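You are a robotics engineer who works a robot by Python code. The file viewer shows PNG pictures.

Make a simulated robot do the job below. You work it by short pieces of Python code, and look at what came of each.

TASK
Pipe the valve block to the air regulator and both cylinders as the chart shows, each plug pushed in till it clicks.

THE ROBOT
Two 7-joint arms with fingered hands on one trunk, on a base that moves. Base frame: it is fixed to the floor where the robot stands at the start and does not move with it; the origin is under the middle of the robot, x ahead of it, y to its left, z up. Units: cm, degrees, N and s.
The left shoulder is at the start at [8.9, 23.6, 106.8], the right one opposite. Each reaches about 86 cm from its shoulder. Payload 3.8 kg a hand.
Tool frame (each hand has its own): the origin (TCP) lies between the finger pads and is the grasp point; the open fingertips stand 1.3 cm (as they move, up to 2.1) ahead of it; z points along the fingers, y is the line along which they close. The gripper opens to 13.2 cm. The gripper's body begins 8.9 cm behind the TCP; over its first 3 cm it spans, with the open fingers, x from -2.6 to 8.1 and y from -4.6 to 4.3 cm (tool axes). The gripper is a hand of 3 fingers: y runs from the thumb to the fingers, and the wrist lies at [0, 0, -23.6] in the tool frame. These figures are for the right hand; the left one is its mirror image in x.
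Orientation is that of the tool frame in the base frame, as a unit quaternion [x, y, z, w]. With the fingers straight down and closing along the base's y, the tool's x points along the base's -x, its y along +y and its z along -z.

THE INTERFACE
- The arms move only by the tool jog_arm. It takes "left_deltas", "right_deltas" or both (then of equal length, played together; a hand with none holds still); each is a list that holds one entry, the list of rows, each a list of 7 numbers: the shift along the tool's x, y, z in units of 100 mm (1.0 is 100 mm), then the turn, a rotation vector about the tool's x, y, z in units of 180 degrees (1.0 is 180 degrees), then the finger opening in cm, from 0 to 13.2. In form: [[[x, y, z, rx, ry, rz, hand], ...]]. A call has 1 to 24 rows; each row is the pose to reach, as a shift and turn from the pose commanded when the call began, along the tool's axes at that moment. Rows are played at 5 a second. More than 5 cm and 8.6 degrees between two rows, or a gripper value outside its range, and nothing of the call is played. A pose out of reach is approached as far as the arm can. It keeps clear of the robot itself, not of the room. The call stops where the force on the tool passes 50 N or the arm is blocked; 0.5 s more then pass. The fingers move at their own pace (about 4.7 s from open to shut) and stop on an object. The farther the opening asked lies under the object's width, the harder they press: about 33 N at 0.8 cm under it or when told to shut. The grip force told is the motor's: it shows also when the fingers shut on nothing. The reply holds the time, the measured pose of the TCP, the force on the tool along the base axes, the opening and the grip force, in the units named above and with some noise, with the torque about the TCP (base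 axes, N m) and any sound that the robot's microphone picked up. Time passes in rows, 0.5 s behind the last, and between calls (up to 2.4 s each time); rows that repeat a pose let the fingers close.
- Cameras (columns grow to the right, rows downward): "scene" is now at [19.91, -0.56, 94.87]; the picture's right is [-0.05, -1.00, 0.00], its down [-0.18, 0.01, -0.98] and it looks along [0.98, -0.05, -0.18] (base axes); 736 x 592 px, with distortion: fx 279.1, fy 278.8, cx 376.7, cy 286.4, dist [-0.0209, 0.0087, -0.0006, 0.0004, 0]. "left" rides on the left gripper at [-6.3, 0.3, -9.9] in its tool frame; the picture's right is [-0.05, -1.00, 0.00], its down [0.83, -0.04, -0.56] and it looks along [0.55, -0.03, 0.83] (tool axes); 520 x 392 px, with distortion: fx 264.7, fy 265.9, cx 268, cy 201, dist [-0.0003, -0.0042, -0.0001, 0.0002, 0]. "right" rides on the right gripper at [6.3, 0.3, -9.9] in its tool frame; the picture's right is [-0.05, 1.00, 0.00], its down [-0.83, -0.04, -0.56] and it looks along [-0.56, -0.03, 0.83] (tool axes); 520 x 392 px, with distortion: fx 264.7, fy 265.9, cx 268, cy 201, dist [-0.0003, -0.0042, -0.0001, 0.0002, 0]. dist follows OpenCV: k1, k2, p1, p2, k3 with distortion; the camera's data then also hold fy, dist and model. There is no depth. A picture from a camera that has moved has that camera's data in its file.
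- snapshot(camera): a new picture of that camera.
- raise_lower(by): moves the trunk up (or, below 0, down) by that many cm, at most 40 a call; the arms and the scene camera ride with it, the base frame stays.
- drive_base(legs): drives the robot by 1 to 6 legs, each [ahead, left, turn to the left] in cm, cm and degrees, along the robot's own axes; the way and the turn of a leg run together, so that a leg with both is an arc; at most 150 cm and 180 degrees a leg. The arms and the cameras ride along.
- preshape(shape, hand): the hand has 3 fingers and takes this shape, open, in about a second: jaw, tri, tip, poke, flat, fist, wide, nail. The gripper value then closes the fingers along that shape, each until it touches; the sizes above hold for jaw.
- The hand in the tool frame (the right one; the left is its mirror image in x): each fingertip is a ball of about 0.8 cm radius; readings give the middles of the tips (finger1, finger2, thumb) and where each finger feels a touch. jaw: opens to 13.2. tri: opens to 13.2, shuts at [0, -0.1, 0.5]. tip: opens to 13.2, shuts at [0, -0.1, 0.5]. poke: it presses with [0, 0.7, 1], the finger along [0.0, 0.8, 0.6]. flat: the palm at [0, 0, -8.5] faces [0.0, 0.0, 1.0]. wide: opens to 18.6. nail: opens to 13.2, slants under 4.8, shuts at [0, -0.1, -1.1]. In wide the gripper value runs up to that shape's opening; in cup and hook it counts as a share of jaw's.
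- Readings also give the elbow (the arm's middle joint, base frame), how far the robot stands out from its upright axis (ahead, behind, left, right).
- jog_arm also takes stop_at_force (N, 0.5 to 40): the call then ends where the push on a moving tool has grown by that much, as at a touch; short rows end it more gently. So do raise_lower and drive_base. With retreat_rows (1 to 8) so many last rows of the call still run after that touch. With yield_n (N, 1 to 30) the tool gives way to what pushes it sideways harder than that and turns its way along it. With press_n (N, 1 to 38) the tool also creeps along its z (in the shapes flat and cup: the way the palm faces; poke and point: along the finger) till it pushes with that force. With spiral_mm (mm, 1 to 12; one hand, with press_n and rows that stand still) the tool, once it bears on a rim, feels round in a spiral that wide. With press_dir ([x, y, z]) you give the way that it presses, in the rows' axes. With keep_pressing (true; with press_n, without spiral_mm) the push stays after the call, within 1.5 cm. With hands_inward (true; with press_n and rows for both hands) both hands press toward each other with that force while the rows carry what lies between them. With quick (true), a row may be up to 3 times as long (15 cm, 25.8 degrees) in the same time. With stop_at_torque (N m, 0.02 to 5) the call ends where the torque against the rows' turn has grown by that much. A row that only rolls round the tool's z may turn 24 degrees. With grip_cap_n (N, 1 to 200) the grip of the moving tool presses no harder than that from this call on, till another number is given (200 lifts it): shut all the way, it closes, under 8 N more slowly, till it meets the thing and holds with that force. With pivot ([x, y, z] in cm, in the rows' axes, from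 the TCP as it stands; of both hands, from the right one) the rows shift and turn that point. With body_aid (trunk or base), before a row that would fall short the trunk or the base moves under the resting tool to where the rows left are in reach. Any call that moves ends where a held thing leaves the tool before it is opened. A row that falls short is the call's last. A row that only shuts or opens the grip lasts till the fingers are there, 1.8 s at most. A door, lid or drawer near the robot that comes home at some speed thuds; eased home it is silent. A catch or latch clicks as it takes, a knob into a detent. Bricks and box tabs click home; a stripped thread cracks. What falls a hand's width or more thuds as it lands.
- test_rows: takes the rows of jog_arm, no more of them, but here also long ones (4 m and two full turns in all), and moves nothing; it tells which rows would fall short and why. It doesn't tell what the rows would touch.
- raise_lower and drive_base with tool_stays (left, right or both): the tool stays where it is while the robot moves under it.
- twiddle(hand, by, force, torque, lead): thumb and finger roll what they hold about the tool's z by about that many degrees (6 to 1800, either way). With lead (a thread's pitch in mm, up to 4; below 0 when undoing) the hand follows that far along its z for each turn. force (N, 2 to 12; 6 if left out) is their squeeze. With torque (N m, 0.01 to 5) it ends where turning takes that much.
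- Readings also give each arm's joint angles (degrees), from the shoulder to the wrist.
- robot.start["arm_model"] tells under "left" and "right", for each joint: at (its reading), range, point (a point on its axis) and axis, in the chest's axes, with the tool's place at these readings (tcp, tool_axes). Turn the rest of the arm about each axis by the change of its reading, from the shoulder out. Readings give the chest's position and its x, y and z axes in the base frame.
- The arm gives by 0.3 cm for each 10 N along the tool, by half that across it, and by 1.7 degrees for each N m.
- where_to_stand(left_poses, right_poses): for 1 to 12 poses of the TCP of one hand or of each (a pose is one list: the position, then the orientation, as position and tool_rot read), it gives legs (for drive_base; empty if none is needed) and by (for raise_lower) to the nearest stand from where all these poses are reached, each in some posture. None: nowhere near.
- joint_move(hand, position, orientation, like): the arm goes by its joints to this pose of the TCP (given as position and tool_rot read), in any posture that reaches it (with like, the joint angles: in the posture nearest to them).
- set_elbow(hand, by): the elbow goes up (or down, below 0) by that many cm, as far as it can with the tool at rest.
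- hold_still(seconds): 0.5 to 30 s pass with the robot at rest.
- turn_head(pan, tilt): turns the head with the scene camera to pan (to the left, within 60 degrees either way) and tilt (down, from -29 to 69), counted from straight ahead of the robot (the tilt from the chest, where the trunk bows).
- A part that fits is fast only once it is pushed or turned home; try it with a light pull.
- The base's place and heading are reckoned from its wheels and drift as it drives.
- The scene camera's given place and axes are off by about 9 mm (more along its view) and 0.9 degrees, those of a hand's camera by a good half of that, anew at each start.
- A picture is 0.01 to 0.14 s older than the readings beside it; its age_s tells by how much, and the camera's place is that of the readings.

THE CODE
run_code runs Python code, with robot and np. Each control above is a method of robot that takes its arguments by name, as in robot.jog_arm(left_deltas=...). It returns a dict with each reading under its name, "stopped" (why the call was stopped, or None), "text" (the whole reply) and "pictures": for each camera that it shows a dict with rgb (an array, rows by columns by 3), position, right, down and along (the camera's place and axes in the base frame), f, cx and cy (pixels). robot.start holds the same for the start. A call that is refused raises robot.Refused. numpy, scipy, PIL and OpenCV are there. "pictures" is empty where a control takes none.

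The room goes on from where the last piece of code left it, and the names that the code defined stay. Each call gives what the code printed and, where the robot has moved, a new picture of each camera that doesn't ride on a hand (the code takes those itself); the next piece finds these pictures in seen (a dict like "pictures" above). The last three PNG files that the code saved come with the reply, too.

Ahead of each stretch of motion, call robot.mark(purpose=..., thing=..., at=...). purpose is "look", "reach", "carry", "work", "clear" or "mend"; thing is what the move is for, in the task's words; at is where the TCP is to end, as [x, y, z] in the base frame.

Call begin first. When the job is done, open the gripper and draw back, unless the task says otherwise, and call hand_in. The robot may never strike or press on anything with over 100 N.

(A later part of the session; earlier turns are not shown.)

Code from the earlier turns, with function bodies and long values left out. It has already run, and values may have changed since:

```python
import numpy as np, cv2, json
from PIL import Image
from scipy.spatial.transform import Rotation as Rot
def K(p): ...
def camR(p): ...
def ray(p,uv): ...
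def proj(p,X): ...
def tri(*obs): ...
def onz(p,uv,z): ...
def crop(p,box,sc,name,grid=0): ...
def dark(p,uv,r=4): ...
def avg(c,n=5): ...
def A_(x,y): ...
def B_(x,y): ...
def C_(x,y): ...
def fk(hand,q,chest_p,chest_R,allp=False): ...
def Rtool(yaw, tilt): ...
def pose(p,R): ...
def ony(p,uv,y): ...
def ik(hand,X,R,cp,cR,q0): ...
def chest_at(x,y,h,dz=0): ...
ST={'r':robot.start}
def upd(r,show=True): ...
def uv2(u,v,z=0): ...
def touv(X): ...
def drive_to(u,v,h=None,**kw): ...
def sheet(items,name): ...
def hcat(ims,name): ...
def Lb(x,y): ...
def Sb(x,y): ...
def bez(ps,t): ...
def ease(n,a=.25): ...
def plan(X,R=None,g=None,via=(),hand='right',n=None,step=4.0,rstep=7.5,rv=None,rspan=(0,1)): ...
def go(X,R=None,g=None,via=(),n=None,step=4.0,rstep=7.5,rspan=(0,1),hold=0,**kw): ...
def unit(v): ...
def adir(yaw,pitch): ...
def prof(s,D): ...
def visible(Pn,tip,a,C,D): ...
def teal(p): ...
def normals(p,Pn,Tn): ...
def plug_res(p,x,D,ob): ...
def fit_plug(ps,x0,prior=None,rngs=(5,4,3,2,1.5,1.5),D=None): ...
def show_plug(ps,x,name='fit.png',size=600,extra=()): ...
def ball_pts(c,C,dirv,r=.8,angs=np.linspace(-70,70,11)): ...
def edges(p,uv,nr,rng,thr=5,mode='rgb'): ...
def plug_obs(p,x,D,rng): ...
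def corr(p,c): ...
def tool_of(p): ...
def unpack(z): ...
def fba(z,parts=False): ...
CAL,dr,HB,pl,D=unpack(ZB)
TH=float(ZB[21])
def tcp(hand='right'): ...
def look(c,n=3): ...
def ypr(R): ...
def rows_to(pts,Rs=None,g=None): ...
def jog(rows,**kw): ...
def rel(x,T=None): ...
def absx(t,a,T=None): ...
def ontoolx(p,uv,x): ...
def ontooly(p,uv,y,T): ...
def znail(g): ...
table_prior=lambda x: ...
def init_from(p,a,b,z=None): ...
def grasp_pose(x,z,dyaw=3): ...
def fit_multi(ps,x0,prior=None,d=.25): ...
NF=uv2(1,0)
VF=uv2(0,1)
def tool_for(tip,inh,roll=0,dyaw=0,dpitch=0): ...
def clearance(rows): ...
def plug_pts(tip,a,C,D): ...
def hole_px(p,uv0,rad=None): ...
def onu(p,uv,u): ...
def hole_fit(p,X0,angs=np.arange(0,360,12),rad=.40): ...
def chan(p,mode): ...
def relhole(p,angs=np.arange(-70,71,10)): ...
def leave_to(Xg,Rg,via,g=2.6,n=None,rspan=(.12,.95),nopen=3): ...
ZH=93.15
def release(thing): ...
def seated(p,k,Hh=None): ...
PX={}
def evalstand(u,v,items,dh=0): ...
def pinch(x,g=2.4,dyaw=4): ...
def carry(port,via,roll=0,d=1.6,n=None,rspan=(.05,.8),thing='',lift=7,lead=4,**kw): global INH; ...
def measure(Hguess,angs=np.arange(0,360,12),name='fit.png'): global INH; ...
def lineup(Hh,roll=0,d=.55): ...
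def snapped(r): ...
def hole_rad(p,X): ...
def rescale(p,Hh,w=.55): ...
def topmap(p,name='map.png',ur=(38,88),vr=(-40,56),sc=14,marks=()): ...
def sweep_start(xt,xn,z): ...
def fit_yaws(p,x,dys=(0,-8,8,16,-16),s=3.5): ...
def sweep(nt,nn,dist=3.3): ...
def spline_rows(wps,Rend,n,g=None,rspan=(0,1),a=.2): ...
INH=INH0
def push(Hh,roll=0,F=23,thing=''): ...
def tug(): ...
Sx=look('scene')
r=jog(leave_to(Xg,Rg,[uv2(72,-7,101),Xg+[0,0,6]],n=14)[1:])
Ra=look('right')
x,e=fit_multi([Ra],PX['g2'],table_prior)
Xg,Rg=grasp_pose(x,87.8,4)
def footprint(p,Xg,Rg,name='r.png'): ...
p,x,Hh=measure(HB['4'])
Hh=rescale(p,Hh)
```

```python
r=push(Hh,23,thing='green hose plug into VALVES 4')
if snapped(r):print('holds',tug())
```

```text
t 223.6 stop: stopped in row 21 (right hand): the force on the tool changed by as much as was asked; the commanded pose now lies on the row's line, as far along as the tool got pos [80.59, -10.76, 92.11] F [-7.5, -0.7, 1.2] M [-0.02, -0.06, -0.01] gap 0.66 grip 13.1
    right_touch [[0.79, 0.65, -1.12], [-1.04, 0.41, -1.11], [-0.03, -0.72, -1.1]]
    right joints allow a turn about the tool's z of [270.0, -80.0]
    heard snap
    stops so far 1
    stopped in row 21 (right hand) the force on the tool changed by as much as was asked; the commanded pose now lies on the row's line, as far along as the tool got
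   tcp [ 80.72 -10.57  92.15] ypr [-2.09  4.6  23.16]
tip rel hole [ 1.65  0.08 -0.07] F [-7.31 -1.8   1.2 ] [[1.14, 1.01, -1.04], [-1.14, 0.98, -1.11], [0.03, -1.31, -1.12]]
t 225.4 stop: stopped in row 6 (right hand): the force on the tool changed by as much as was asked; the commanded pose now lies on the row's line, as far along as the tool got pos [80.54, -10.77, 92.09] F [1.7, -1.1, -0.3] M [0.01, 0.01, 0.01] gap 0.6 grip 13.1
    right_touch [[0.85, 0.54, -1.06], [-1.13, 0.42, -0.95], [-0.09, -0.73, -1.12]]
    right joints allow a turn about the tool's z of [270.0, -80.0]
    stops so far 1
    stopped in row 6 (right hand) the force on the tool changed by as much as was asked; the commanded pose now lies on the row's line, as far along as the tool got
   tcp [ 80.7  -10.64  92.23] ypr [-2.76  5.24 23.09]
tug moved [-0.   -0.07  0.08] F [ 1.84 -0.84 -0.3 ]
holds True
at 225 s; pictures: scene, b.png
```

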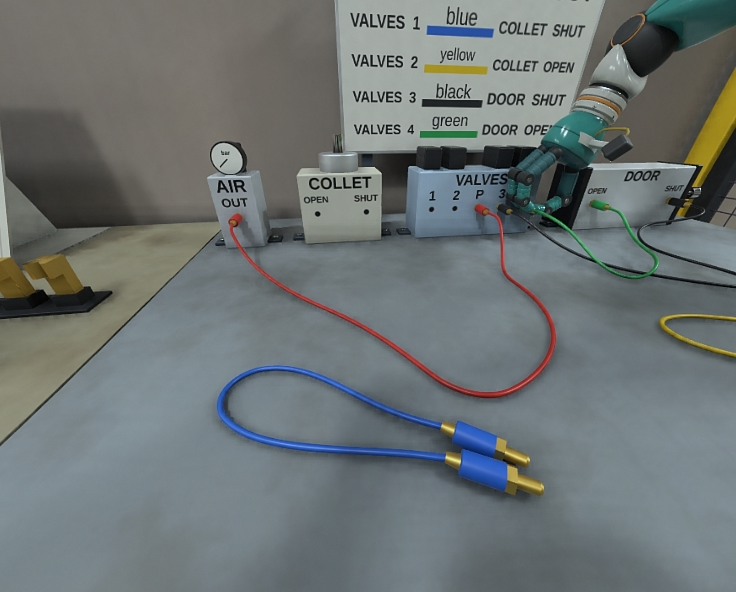

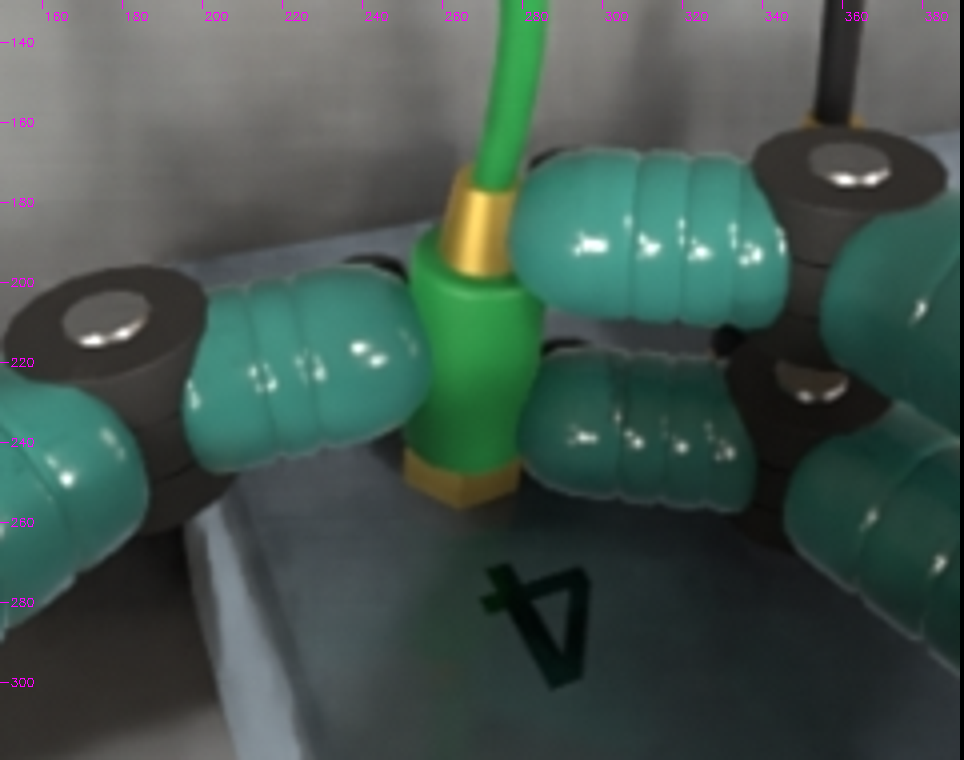

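```python
release('green hose plug in VALVES 4');seated(look('right'),'4',Hh)
B,Rg,sg=sweep_start(PX['y2'],PX['y1'],97);print(touv(B),ypr(Rg),sg)
bx,by,bh=ST['r']['robot x, y, heading'];c=np.array([bx,by,0]);DH=bh-(TH+12);Rz=Rot.from_euler('z',DH,degrees=True).as_matrix()
B0=c+Rz@(B-c);print(touv(B0),DH)
robot.mark(purpose='reach',thing='yellow hose plug',at=B.tolist())
r=jog(leave_to(B0,Rz@Rg,[uv2(72,-5,102),B0+[0,0,4]],g=7.0,n=14,rspan=(.14,1))[1:])
r=upd(robot.drive_base(legs=[[0,0,-float(DH)]]));print(r['robot x, y, heading'],r['right_joint angles'])
Ra=look('right');Sx=look('scene')
for n in('y1','y2'):
    x,e=fit_multi([Ra],PX[n],table_prior,d=.35);print(n,touv(x),x[3]-TH,e,touv(x-PX[n]))
for k in ('copen','cshut','1','2'):print(k,touv(onz(Sx,dark(Sx,proj(Sx,HB[k])[0],6),ZH)-HB[k]))
im=np.array(Image.fromarray(Ra['rgb']).resize((1040,784),Image.BICUBIC))
for q in proj(Ra,[(B+Rg@np.array(t))*[1,1,0]+[0,0,88.4] for t in [(1.2,4.3,0),(-1.2,4.3,0),(1.2,7.5,0),(-1.2,7.5,0),(0,-4.3,0)]]):cv2.circle(im,(int(q[0]*2),int(q[1]*2)),18,(255,0,255),1)
Image.fromarray(im).save('r.png')
```

```text
t 226.5 stop: None pos [80.5, -10.69, 92.2] F [-0.3, 0.0, -0.7] M [0.04, 0.01, -0.04] gap 2.6 grip 0.0
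    left_mean force [0.09, -0.15, 0.15]
    right_mean force [0.69, -0.32, -0.33]
    right joints allow a turn about the tool's z of [270.0, -80.0]
    stops so far 1
   tcp [ 80.49 -10.57  92.21] ypr [-2.66  5.2  23.  ]
4 tip-hole [1.52 0.03 0.  ] [0.21 0.41] (28, [(57, 0.71)])
[ 51.78 -23.37  97.06] [-117.69    4.      2.  ] -1.0
[ 64.28 -13.43  97.06] 14.830487673420787
23 clear [0.38 6.06] every row is in reach
t 231.3 stop: None pos [61.5, -22.98, 96.96] F [0.3, 0.0, 0.5] M [0.01, 0.0, 0.0] gap 6.99 grip 0.0
    right joints allow a turn about the tool's z of [140.0, -200.0]
    stops so far 1
   tcp [ 61.63 -22.99  97.09] ypr [-102.79    3.91    1.81]
t 232.4 stop: None pos [47.65, -30.98, 97.05] F [0.2, 0.7, 0.2] M [0.03, -0.05, 0.02] gap 6.99 grip 0.1
    stops so far 1
[24.27, 26.04, 3.3] [93.7, 137.2, -100.9, 118.3, 98.1, -74.0, 29.0]
y1 [ 44.46 -25.04  88.77] -109.77826843796637 (46, [(74, 0.64)]) [-0.15 -0.2  -0.13]
y2 [ 48.28 -26.42  88.76] -109.70645688169532 (58, [(74, 0.53)]) [-0.1  -0.2  -0.15]
copen [-0.13 -0.28  0.02]
cshut [-0.1  -0.24  0.02]
1 [-0.1  -0.19  0.02]
2 [-0.1  -0.15  0.02]
at 232 s; pictures: scene, r.png
```

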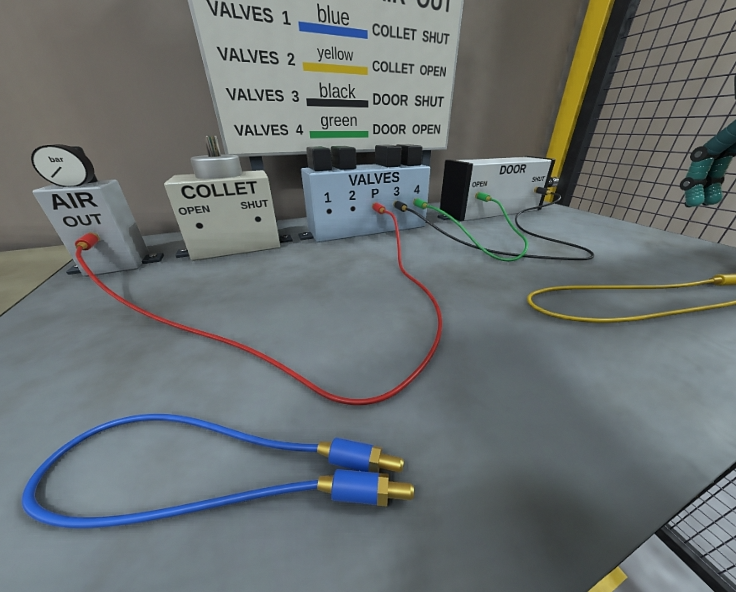

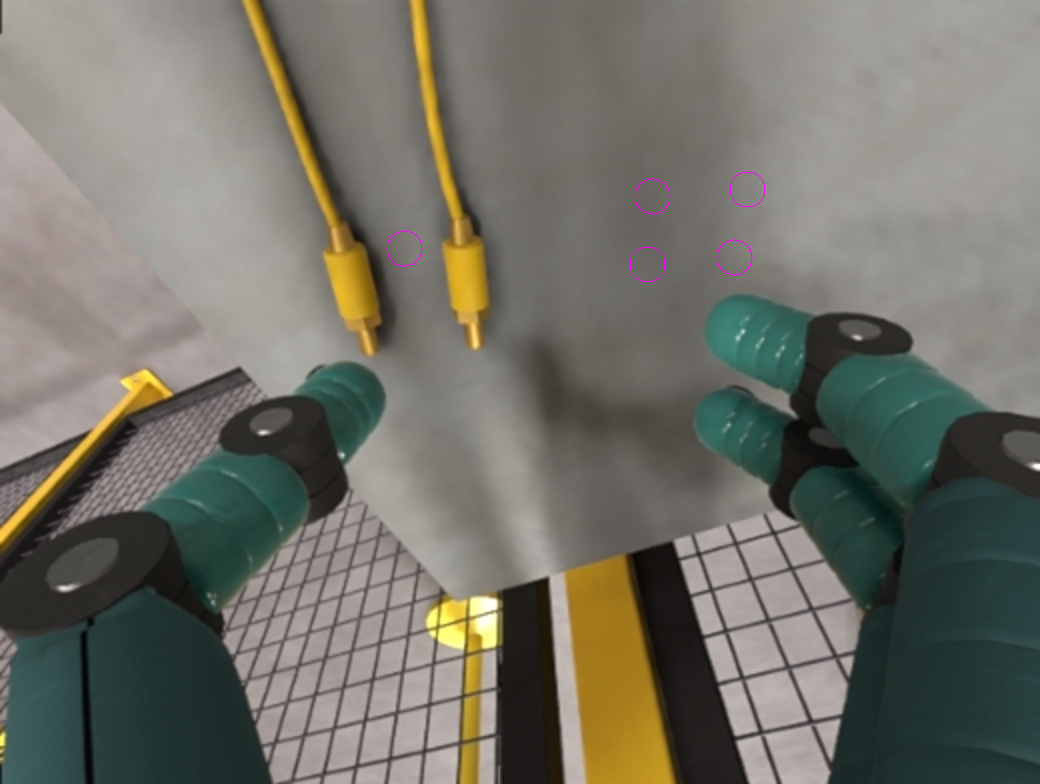

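```python
for n in('y1','y2'):PX[n]=fit_multi([Ra],PX[n],table_prior,d=.35)[0]
for k in HB:HB[k]=HB[k]-.2*VF-.1*NF
x=sweep('y2','y1',3.3)
```

```text
y2 [ 48.28 -26.42  88.75] (57, [(74, 0.52)]) shift [-0.    0.   -0.01]
t 237.4 stop: None pos [50.4, -32.68, 89.63] F [0.3, 0.1, 0.5] M [0.01, -0.03, 0.02] gap 6.99 grip 0.1
    right joints allow a turn about the tool's z of [140.0, -200.0]
    stops so far 1
   tcp [ 50.56 -32.6   89.5 ] ypr [-118.32    4.15    1.95]
[ 50.99 -27.19  88.73] -107.48931088748049 (40, [(69, 0.64)]) (array([-3.54, -2.83,  0.93]), array([-1.  ,  0.04,  0.06]))
t 240.1 stop: None pos [47.96, -31.23, 89.03] F [-0.5, -0.2, -0.3] M [0.01, 0.01, -0.02] gap 2.49 grip 0.0
    right joints allow a turn about the tool's z of [140.0, -200.0]
    stops so far 1
   tcp [ 47.99 -31.39  89.01] ypr [-113.46    3.98    0.36]
[[1.24, 2.04, -1.13], [-1.2, 2.0, -1.16], [-0.09, -2.23, -1.23]]
[ 50.9  -27.26  88.8 ] -103.58760439244912 (38, [(68, 0.62)]) (array([-3.51, -0.32,  0.46]), array([-1.  ,  0.02,  0.05])) neighbour (array([-3.02, -7.11,  0.41]), array([-1.  , -0.08,  0.05]))
at 240 s; pictures: scene, a.png, b.png, r.png
```

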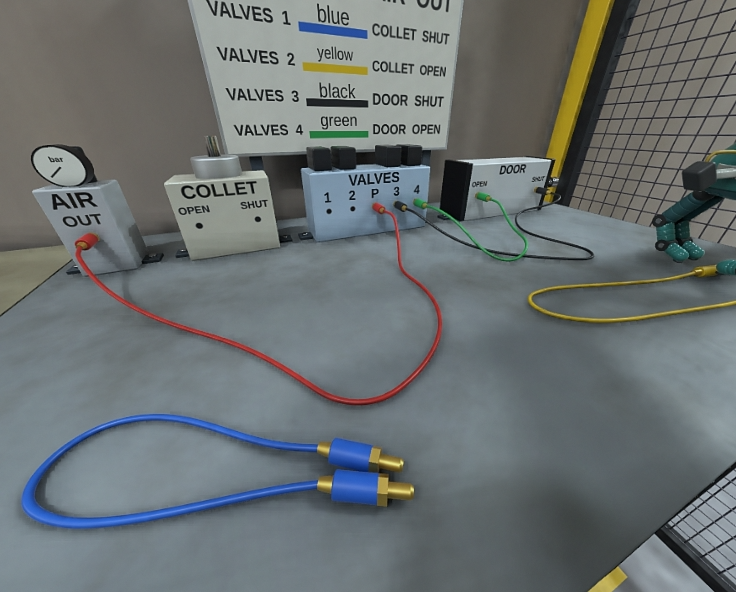

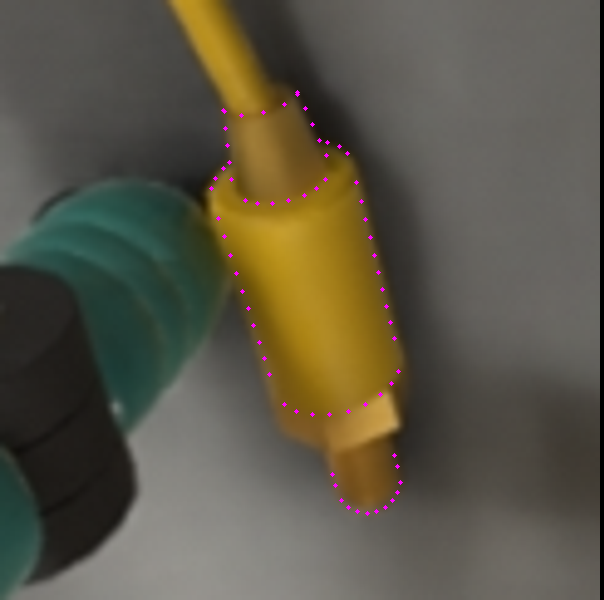

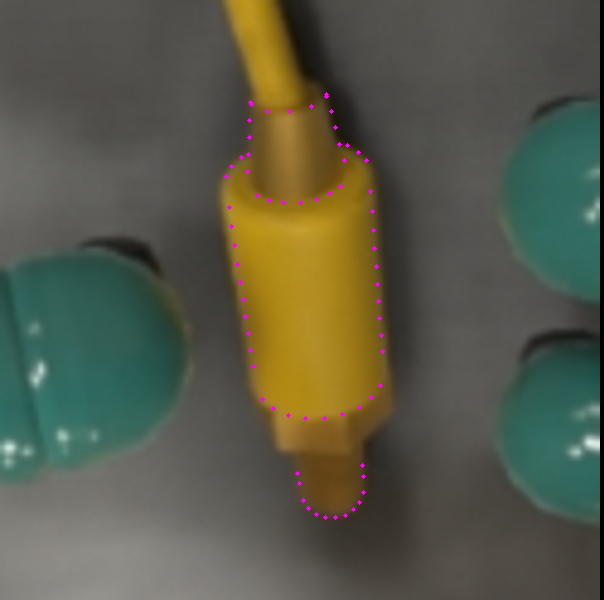

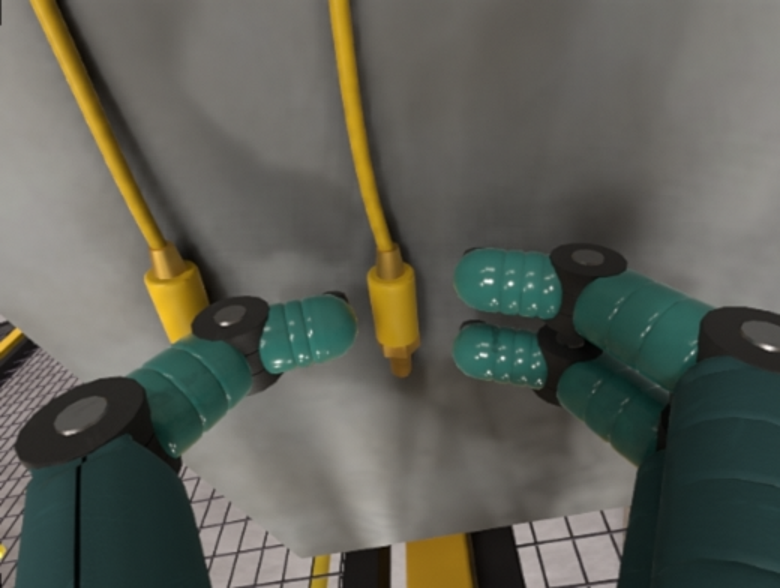

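```python
pinch(x)
carry(HB['copen'],[uv2(59,-18,104),uv2(67,25,103)],roll=12,d=1.4,thing='yellow hose plug to COLLET OPEN',lead=3,n=24,rspan=(.03,.88),step=4.2)
print(ST['r']['right_joint angles'])
p,x,Hh=measure(HB['copen']);Hh=rescale(p,Hh)
```

```text
t 242.6 stop: stopped in row 10 (right hand): the force on the tool changed by as much as was asked; the commanded pose now lies on the row's line, as far along as the tool got pos [47.65, -31.45, 87.7] F [-0.5, -0.2, 1.2] M [0.01, -0.01, 0.0] gap 2.49 grip 0.1
    right_touch [[1.54, 1.5, -0.25], None, None]
    right joints allow a turn about the tool's z of [150.0, -190.0]
    stops so far 1
    stopped in row 10 (right hand) the force on the tool changed by as much as was asked; the commanded pose now lies on the row's line, as far along as the tool got
   tcp [ 47.68 -31.39  87.88] ypr [-107.86    3.89   -0.01]
t 244.7 stop: None pos [47.49, -31.47, 87.71] F [0.2, -0.1, 3.9] M [-0.01, -0.01, -0.02] gap 0.86 grip 8.4
    left_mean force [-0.12, 0.24, -0.16]
    right_mean force [-0.28, -0.55, 4.32]
    right_touch [[1.08, 0.87, -0.83], [-1.14, 0.43, -1.08], [-0.09, -0.74, -1.11]]
    right joints allow a turn about the tool's z of [150.0, -190.0]
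    stops so far 1
   tcp [ 47.65 -31.38  87.66] ypr [-107.94    3.9    -0.07]
[[1.17, 1.12, -1.24], [-1.24, 1.09, -1.15], [0.0, -1.4, -1.21]]
pinched (array([-3.33, -0.56, -0.95]), array([-0.99, -0.13,  0.06])) (31, [(58, 0.85)])
24 [2.23 1.16] every row is in reach
t 249.9 stop: None pos [82.49, 23.47, 91.97] F [-0.8, 0.6, 0.2] M [0.01, -0.02, 0.02] gap 0.67 grip 13.0
    right_touch [[1.03, 0.53, -1.11], [-1.07, 0.53, -0.99], [-0.16, -0.64, -1.01]]
    right joints allow a turn about the tool's z of [230.0, -130.0]
    stops so far 1
   tcp [82.42 23.58 91.9 ] ypr [-1.85  4.4  11.93]
[[1.17, 1.0, -1.12], [-1.15, 1.02, -1.03], [0.06, -1.35, -1.23]]
[98.3, 39.7, -86.3, 71.1, 101.3, -66.7, -35.6]
tip [81.4  35.24 92.86] yaw,pitch [ 0.23 -0.98] (32, [(54, 0.78)]) (array([-3.39, -0.54, -0.81]), array([-0.99, -0.13,  0.07])) 
hole [82.77 35.06 93.15] 0.08 d [ 1.37 -0.18  0.29]
k 1.0027 hole [82.79 35.07 93.14] d [ 1.39 -0.17  0.3 ]
at 252 s; pictures: scene, fit.png
```

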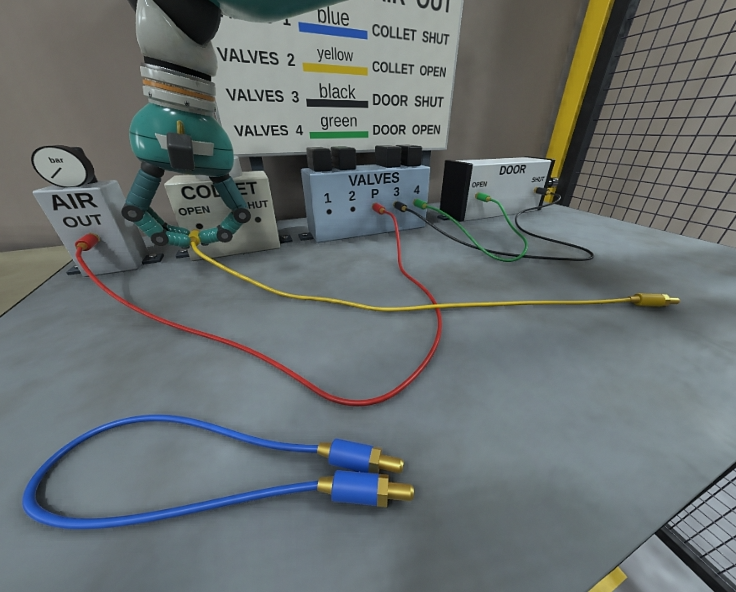

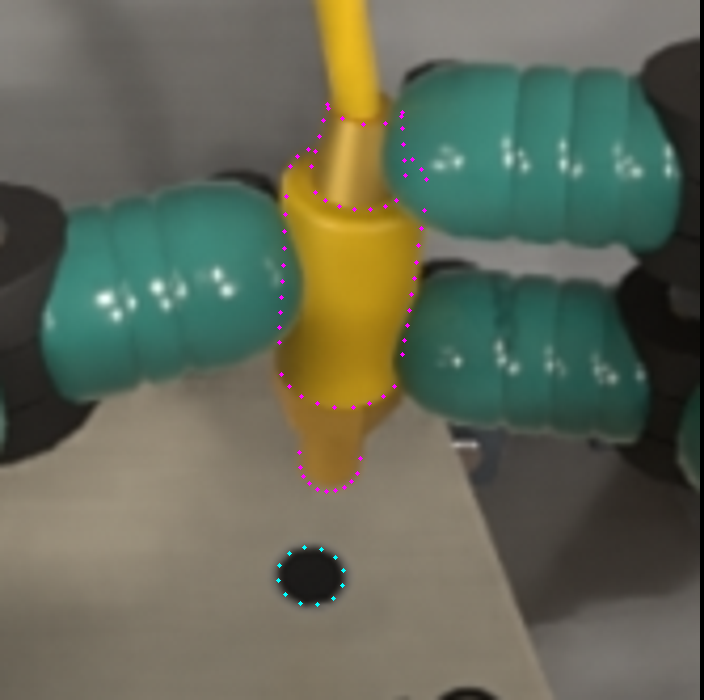

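```python
r=push(Hh,12,thing='yellow hose plug into COLLET OPEN')
if snapped(r):print('holds',tug())
```

```text
t 256.3 stop: stopped in row 21 (right hand): the force on the tool changed by as much as was asked; the commanded pose now lies on the row's line, as far along as the tool got pos [85.47, 22.88, 92.25] F [-5.5, 0.2, -1.1] M [-0.01, -0.11, 0.01] gap 0.62 grip 12.7
    right_touch [[0.77, 0.63, -1.0], [-1.06, 0.36, -0.83], [-0.06, -0.78, -1.09]]
    right joints allow a turn about the tool's z of [220.0, -130.0]
    heard snap
    stops so far 1
    stopped in row 21 (right hand) the force on the tool changed by as much as was asked; the commanded pose now lies on the row's line, as far along as the tool got
   tcp [85.57 23.04 92.22] ypr [-1.73  5.27 11.82]
tip rel hole [1.79 0.11 0.07] F [-5.47 -0.62 -1.1 ] [[1.23, 1.08, -1.07], [-1.21, 0.94, -1.12], [0.06, -1.35, -1.23]]
t 257.9 stop: stopped in row 5 (right hand): the force on the tool changed by as much as was asked; the commanded pose now lies on the row's line, as far along as the tool got pos [85.36, 22.97, 92.34] F [1.5, 0.5, 0.4] M [-0.04, -0.01, 0.02] gap 0.54 grip 12.6
    right_touch [[0.89, 0.62, -0.86], [-1.12, 0.31, -0.9], [-0.14, -0.67, -1.05]]
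    right joints allow a turn about the tool's z of [220.0, -130.0]
    stops so far 1
    stopped in row 5 (right hand) the force on the tool changed by as much as was asked; the commanded pose now lies on the row's line, as far along as the tool got
   tcp [85.56 23.04 92.24] ypr [-1.81  5.22 11.78]
tug moved [-0.01  0.    0.02] F [1.41 0.72 0.4 ]
holds True
at 258 s; pictures: scene, b.png
```

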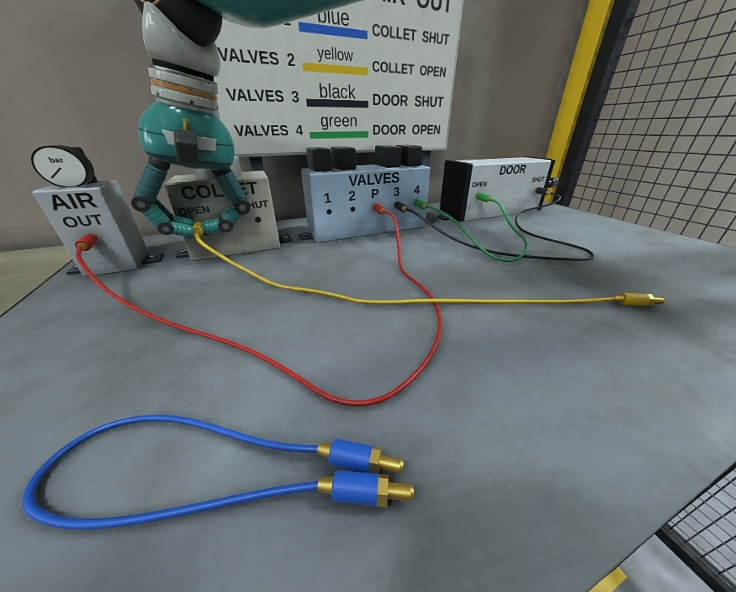

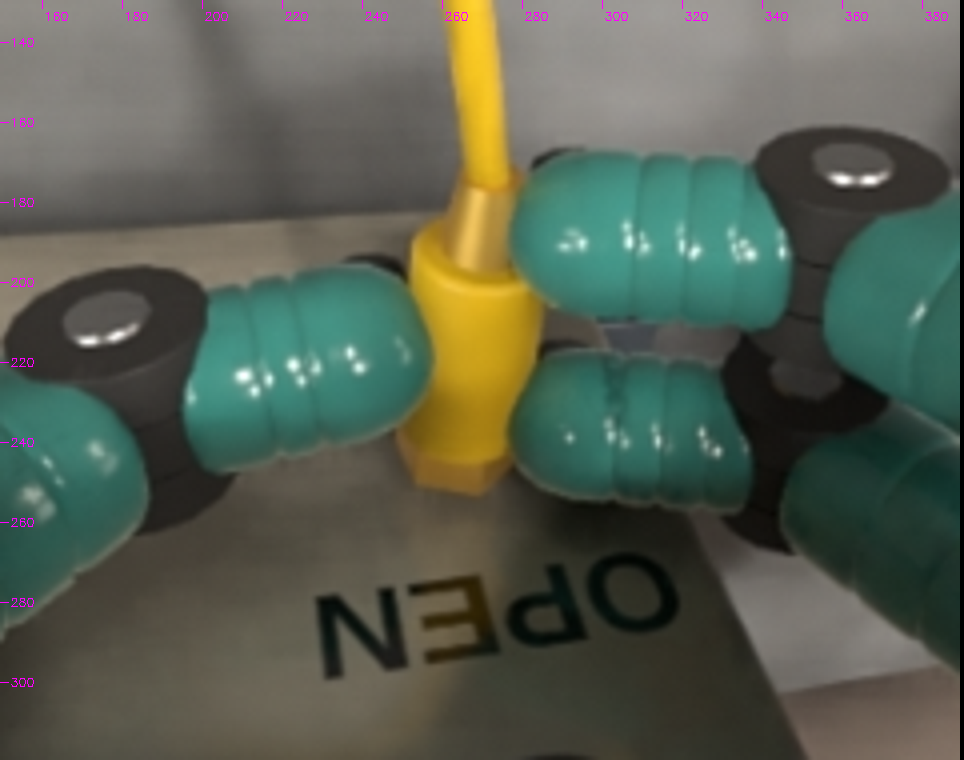

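```python
release('yellow hose plug in COLLET OPEN');seated(look('right'),'copen',Hh)
Sx=look('scene');x,e=fit_multi([Sx],init_from(Sx,(664,300),(616,298)),table_prior);print(touv(x),x[3]-TH,e);PX['y1']=x
Xg,Rg=grasp_pose(x,90.4,4)
robot.mark(purpose='reach',thing='second yellow hose plug',at=Xg.tolist())
r=jog(leave_to(Xg,Rg,[uv2(68,28,102),Xg+[0,0,9]],n=14,rspan=(.08,.99))[1:])
Ra=look('right');x,e=fit_multi([Ra],PX['y1'],table_prior);print(touv(x),e,rel(x));show_plug([Ra],x)
footprint(Ra,*grasp_pose(x,87.8,4))
```

```text
t 258.9 stop: None pos [85.32, 22.97, 92.32] F [-0.2, -0.4, 0.2] M [0.01, 0.03, 0.03] gap 2.53 grip 0.1
    left_mean force [0.22, 0.02, -0.17]
    right_mean force [0.71, 0.0, 0.15]
    right joints allow a turn about the tool's z of [220.0, -130.0]
    stops so far 1
   tcp [85.52 23.04 92.22] ypr [-1.86  5.21 11.77]
copen tip-hole [1.46 0.05 0.11] [ 0.15 -2.03] (30, [(55, 0.68)])
[ 50.02 -11.15  88.77] -118.90926338224989 (48, [(72, 0.6)])
Traceback (most recent call last):
  File "code72", line 6, in <module>
    r=jog(leave_to(Xg,Rg,[uv2(68,28,102),Xg+[0,0,9]],n=14,rspan=(.08,.99))[1:])
          ~~~~~~~~^^^^^^^^^^^^^^^^^^^^^^^^^^^^^^^^^^^^^^^^^^^^^^^^^^^^^^^^
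  File "code35", line 7, in leave_to
    c=clearance(rows);tx=robot.test_rows(right_deltas=[rows])['text'];print(len(rows),'clear',c[5:,3:].min(0),tx.split('\n')[0])
                         ~~~~~~~~~~~~~~~^^^^^^^^^^^^^^^^^^^^^
Refused: the rows must be a list of 1 to 24 entries
at 259 s; pictures: scene
```

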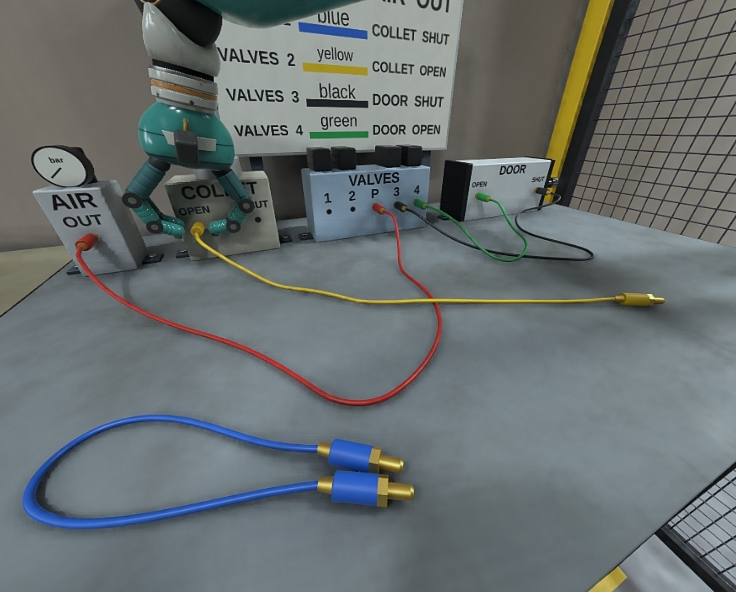

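```python
def leave_to(Xg,Rg,via,g=2.6,n=None,rspan=(.12,.95)):
    X,R=tcp()
    rows=plan(Xg,Rg,g,via=[X-7*R[:,2]-.7*NF,*via],n=n,rspan=rspan,rstep=8.2,step=4.4)
    for w in rows[:3]:w[6]=2.6
    c=clearance(rows);tx=robot.test_rows(right_deltas=[rows])['text'];print(len(rows),'clear',c[:7,3:].T,tx.split('\n')[0])
    assert 'every row' in tx
    return rows
r=jog(leave_to(Xg,Rg,[uv2(68,30,102),Xg+[0,0,9]],n=24,rspan=(.1,.99)));print(r['right_joint angles'])
Ra=look('right');x,e=fit_multi([Ra],PX['y1'],table_prior);print(touv(x),e,rel(x));show_plug([Ra],x)
footprint(Ra,*grasp_pose(x,87.8,4))
```

```text
24 clear [[-0.7  -0.47  0.1   1.2   2.98  5.31  6.88]
 [ 4.15  4.91  6.05  7.34  8.55  9.59 10.34]] every row is in reach
t 264.2 stop: None pos [49.6, -15.94, 90.14] F [-0.2, -1.3, 0.5] M [0.01, -0.01, -0.02] gap 2.53 grip 0.0
    right joints allow a turn about the tool's z of [100.0, -240.0]
    stops so far 1
   tcp [ 49.6  -15.74  90.14] ypr [-123.74    3.57    0.13]
[89.6, 120.5, -104.2, 138.2, 85.9, -65.1, 72.3]
[ 49.8  -10.64  88.75] (41, [(71, 0.61)]) (array([-2.79, -0.41,  1.56]), array([-1.  , -0.08,  0.04]))
at 264 s; pictures: scene, fit.png, r.png
```

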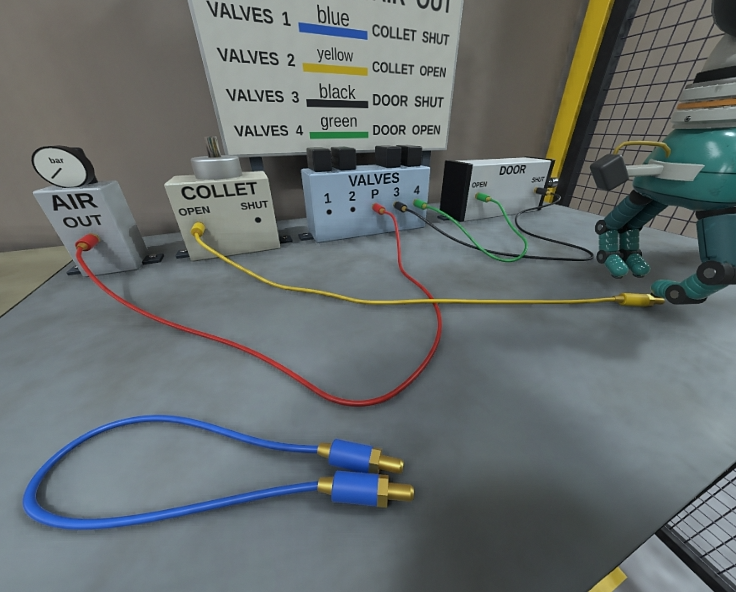

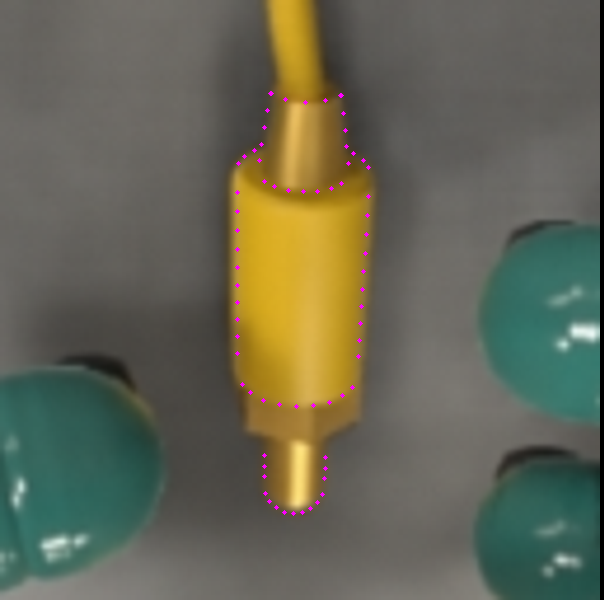

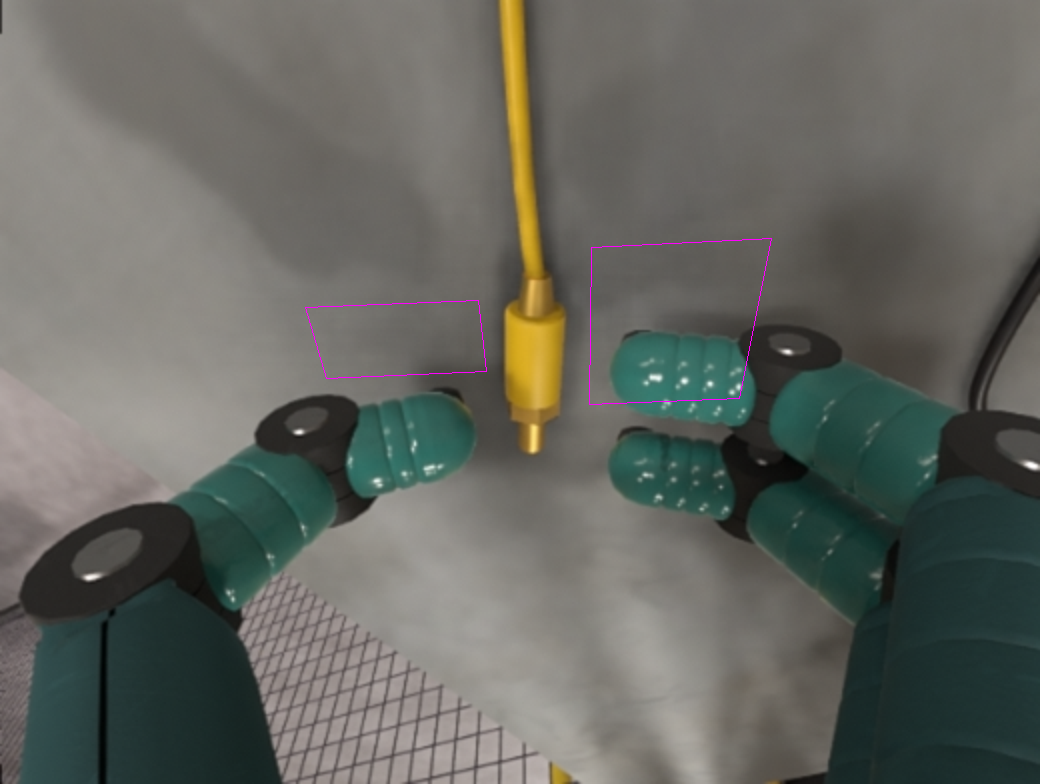

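```python
INH0=(np.array([-3.38,-.55,-.82]),unit([-.99,-.13,.06]))
pinch(x)
carry(HB['2'],[uv2(62,-5,100),uv2(68,12,99)],roll=-22,d=1.3,thing='yellow hose plug to VALVES 2',lead=4,n=22,rspan=(.03,.95),rstep=8.2,lift=6)
print(ST['r']['right_joint angles'])
p,x,Hh=measure(HB['2']);Hh=rescale(p,Hh)
```

```text
t 267.1 stop: stopped in row 12 (right hand): the force on the tool changed by as much as was asked; the commanded pose now lies on the row's line, as far along as the tool got pos [49.74, -15.46, 87.85] F [-0.5, -1.0, 2.4] M [0.04, -0.04, 0.02] gap 2.61 grip 0.1
    right_touch [[1.64, 1.55, -0.27], None, None]
    right joints allow a turn about the tool's z of [90.0, -240.0]
    stops so far 1
    stopped in row 12 (right hand) the force on the tool changed by as much as was asked; the commanded pose now lies on the row's line, as far along as the tool got
   tcp [ 49.95 -15.37  87.78] ypr [-124.2     3.98    0.4 ]
t 269.5 stop: None pos [49.86, -15.47, 87.6] F [0.7, -1.6, 6.2] M [0.03, -0.08, -0.02] gap 0.92 grip 8.2
    left_mean force [-0.18, -0.06, -0.04]
    right_mean force [0.33, -0.92, 4.23]
    right_touch [[1.25, 0.88, -0.77], [-1.04, 0.51, -0.96], [-0.09, -0.67, -1.19]]
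    right joints allow a turn about the tool's z of [90.0, -250.0]
    stops so far 1
   tcp [ 50.   -15.4   87.65] ypr [-124.31    3.92   -0.  ]
[[1.17, 0.99, -1.2], [-1.25, 1.12, -1.08], [0.02, -1.39, -1.35]]
pinched (array([-3.42, -0.49, -0.97]), array([-0.99, -0.11,  0.05])) (33, [(57, 0.84)])
22 [2.1  0.69] every row is in reach
t 274.2 stop: None pos [79.17, 0.74, 91.97] F [0.2, 1.0, 0.4] M [0.0, -0.03, 0.01] gap 0.67 grip 13.3
    right_touch [[0.93, 0.47, -0.98], [-1.15, 0.45, -0.97], [-0.14, -0.79, -1.1]]
    right joints allow a turn about the tool's z of [210.0, -130.0]
    stops so far 1
   tcp [79.22  0.78 91.78] ypr [ -0.54   0.36 -21.91]
[[1.19, 0.97, -1.16], [-1.25, 1.12, -1.08], [-0.03, -1.28, -1.28]]
[98.4, 53.6, -93.4, 82.3, 86.6, -89.8, -37.2]
tip [81.64 12.9  92.78] yaw,pitch [ 0.89 -0.55] (36, [(53, 0.72)]) (array([-3.44, -0.46, -0.87]), array([-0.99, -0.11,  0.06])) 
hole [82.88 12.85 93.15] 0.09 d [ 1.25 -0.05  0.37]
k 1.0089 hole [82.94 12.84 93.11] d [ 1.3  -0.06  0.33]
at 274 s; pictures: scene, fit.png
```

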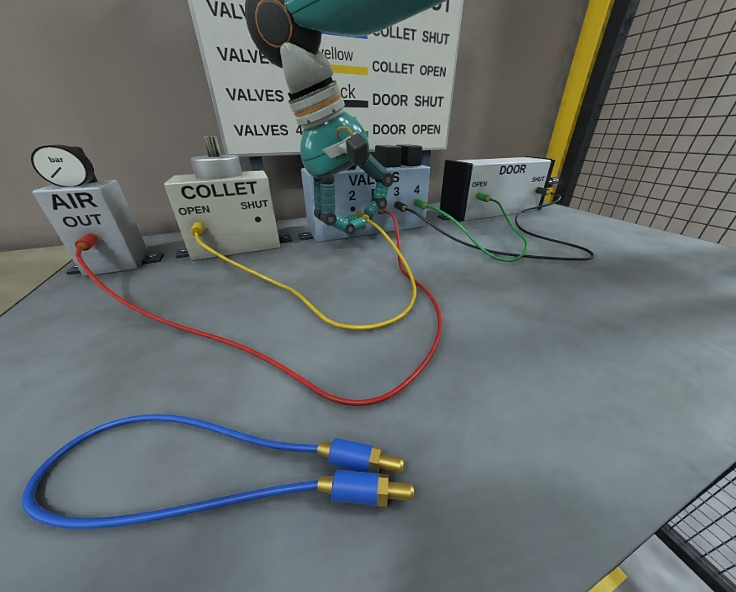

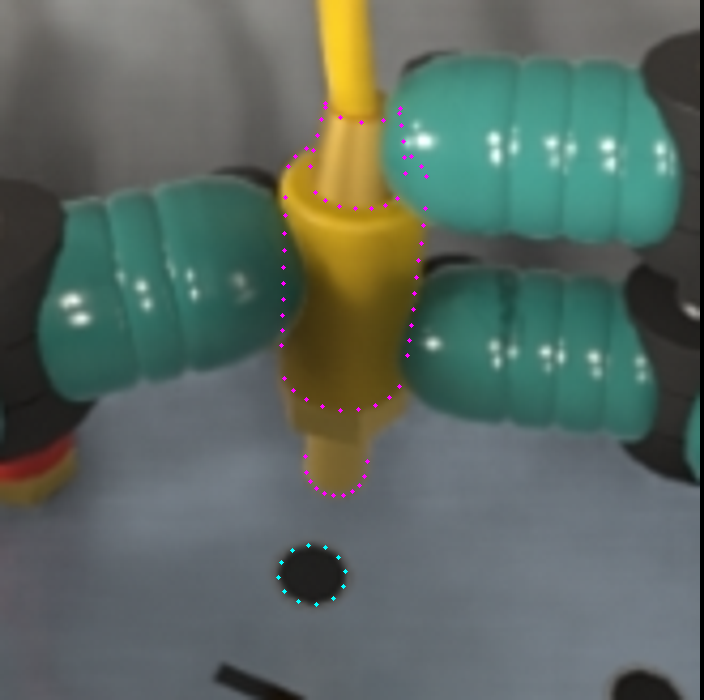

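```python
r=push(Hh,-22,thing='yellow hose plug into VALVES 2')
if snapped(r):print('holds',tug())
```

```text
t 278.8 stop: stopped in row 20 (right hand): the force on the tool changed by as much as was asked; the commanded pose now lies on the row's line, as far along as the tool got pos [82.2, 0.43, 92.12] F [-7.9, 0.2, 1.0] M [0.04, -0.06, 0.04] gap 0.68 grip 13.5
    right_touch [[0.76, 0.63, -0.93], [-1.12, 0.52, -0.96], [-0.08, -0.76, -1.11]]
    right joints allow a turn about the tool's z of [210.0, -120.0]
    heard snap
    stops so far 1
    stopped in row 20 (right hand) the force on the tool changed by as much as was asked; the commanded pose now lies on the row's line, as far along as the tool got
   tcp [82.29  0.46 92.11] ypr [ -0.99   0.54 -22.12]
tip rel hole [1.78 0.18 0.01] F [-7.84 -0.97  1.  ] [[1.19, 0.97, -1.16], [-1.14, 1.01, -1.11], [-0.03, -1.28, -1.28]]
t 280.5 stop: stopped in row 6 (right hand): the force on the tool changed by as much as was asked; the commanded pose now lies on the row's line, as far along as the tool got pos [82.07, 0.28, 92.2] F [1.4, -0.7, -0.1] M [-0.01, 0.03, 0.08] gap 0.6 grip 13.2
    right_touch [[0.89, 0.49, -0.97], [-1.06, 0.49, -0.98], [-0.1, -0.65, -1.13]]
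    right joints allow a turn about the tool's z of [210.0, -130.0]
    stops so far 1
    stopped in row 6 (right hand) the force on the tool changed by as much as was asked; the commanded pose now lies on the row's line, as far along as the tool got
   tcp [82.2   0.47 92.09] ypr [ -1.04   0.74 -22.08]
tug moved [-0.09 -0.   -0.02] F [ 1.49 -0.48 -0.1 ]
holds True
at 280 s; pictures: scene, b.png
```

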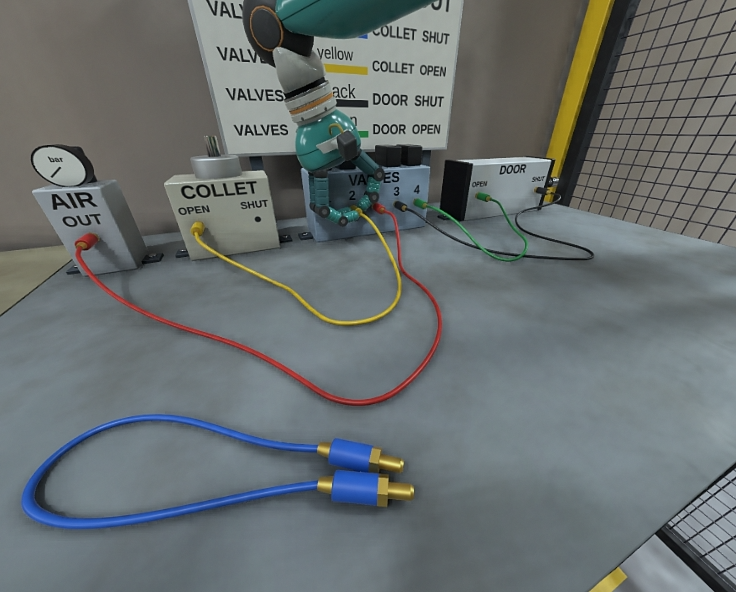

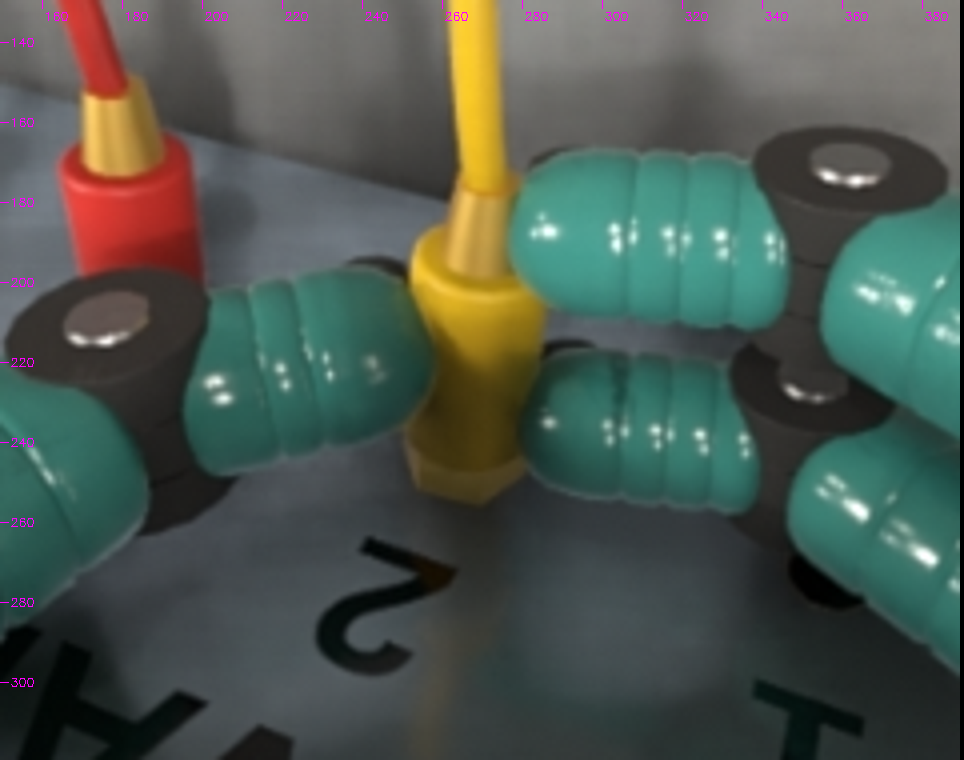

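```python
release('yellow hose plug in VALVES 2');seated(look('right'),'2',Hh)
Sx=look('scene')
def teal(p):
    h=cv2.cvtColor(p['rgb'],cv2.COLOR_RGB2HSV);m=(h[...,0]>76)&(h[...,0]<98)&(h[...,1]>70)
    return cv2.morphologyEx(m.astype(np.uint8),cv2.MORPH_OPEN,np.ones((2,2),np.uint8))
for n,a,b in [('b2',(404,466),(317,448)),('b1',(415,492),(317,484))]:
    x,e=fit_multi([Sx],init_from(Sx,a,b),table_prior);PX[n]=x;print(n,touv(x),touv(x[:3]-5.1*adir(x[3],0)),x[3]-TH,e)
topmap(Sx,ur=(37,70),vr=(5,50),sc=28);print(touv(Sx['position']),touv(np.r_[ST['r']['robot x, y, heading'][:2],0]))
bp=[onz(Sx,q,88.45) for q in [(317,448),(270,444),(220,429),(170,417),(120,421),(70,447),(35,480),(25,505),(45,519),(100,523),(160,513),(220,499),(270,490),(317,484)]]
print('blue length',np.linalg.norm(np.diff(bp,axis=0),axis=1).sum())
```

```text
t 281.6 stop: None pos [81.96, 0.17, 92.2] F [0.4, 0.2, -0.3] M [0.01, 0.04, 0.02] gap 2.6 grip 0.1
    left_mean force [0.3, 0.23, -0.16]
    right_mean force [0.67, 0.06, -0.18]
    right joints allow a turn about the tool's z of [210.0, -130.0]
    stops so far 1
   tcp [82.01  0.42 92.22] ypr [ -0.98   0.85 -22.15]
2 tip-hole [1.52 0.13 0.07] [0.54 0.62] (39, [(55, 0.51)])
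b2 [46.26 22.69 88.67] [49.28 26.8  88.67] -126.3076183897011 (36, [(63, 0.75)])
b1 [44.9  22.82 88.7 ] [47.36 27.29 88.7 ] -118.85728474265895 (30, [(65, 0.81)])
[ 39.28  27.41 104.97] [20.14 29.35  0.  ]
blue length 33.45898430598864
at 282 s; pictures: scene, map.png
```

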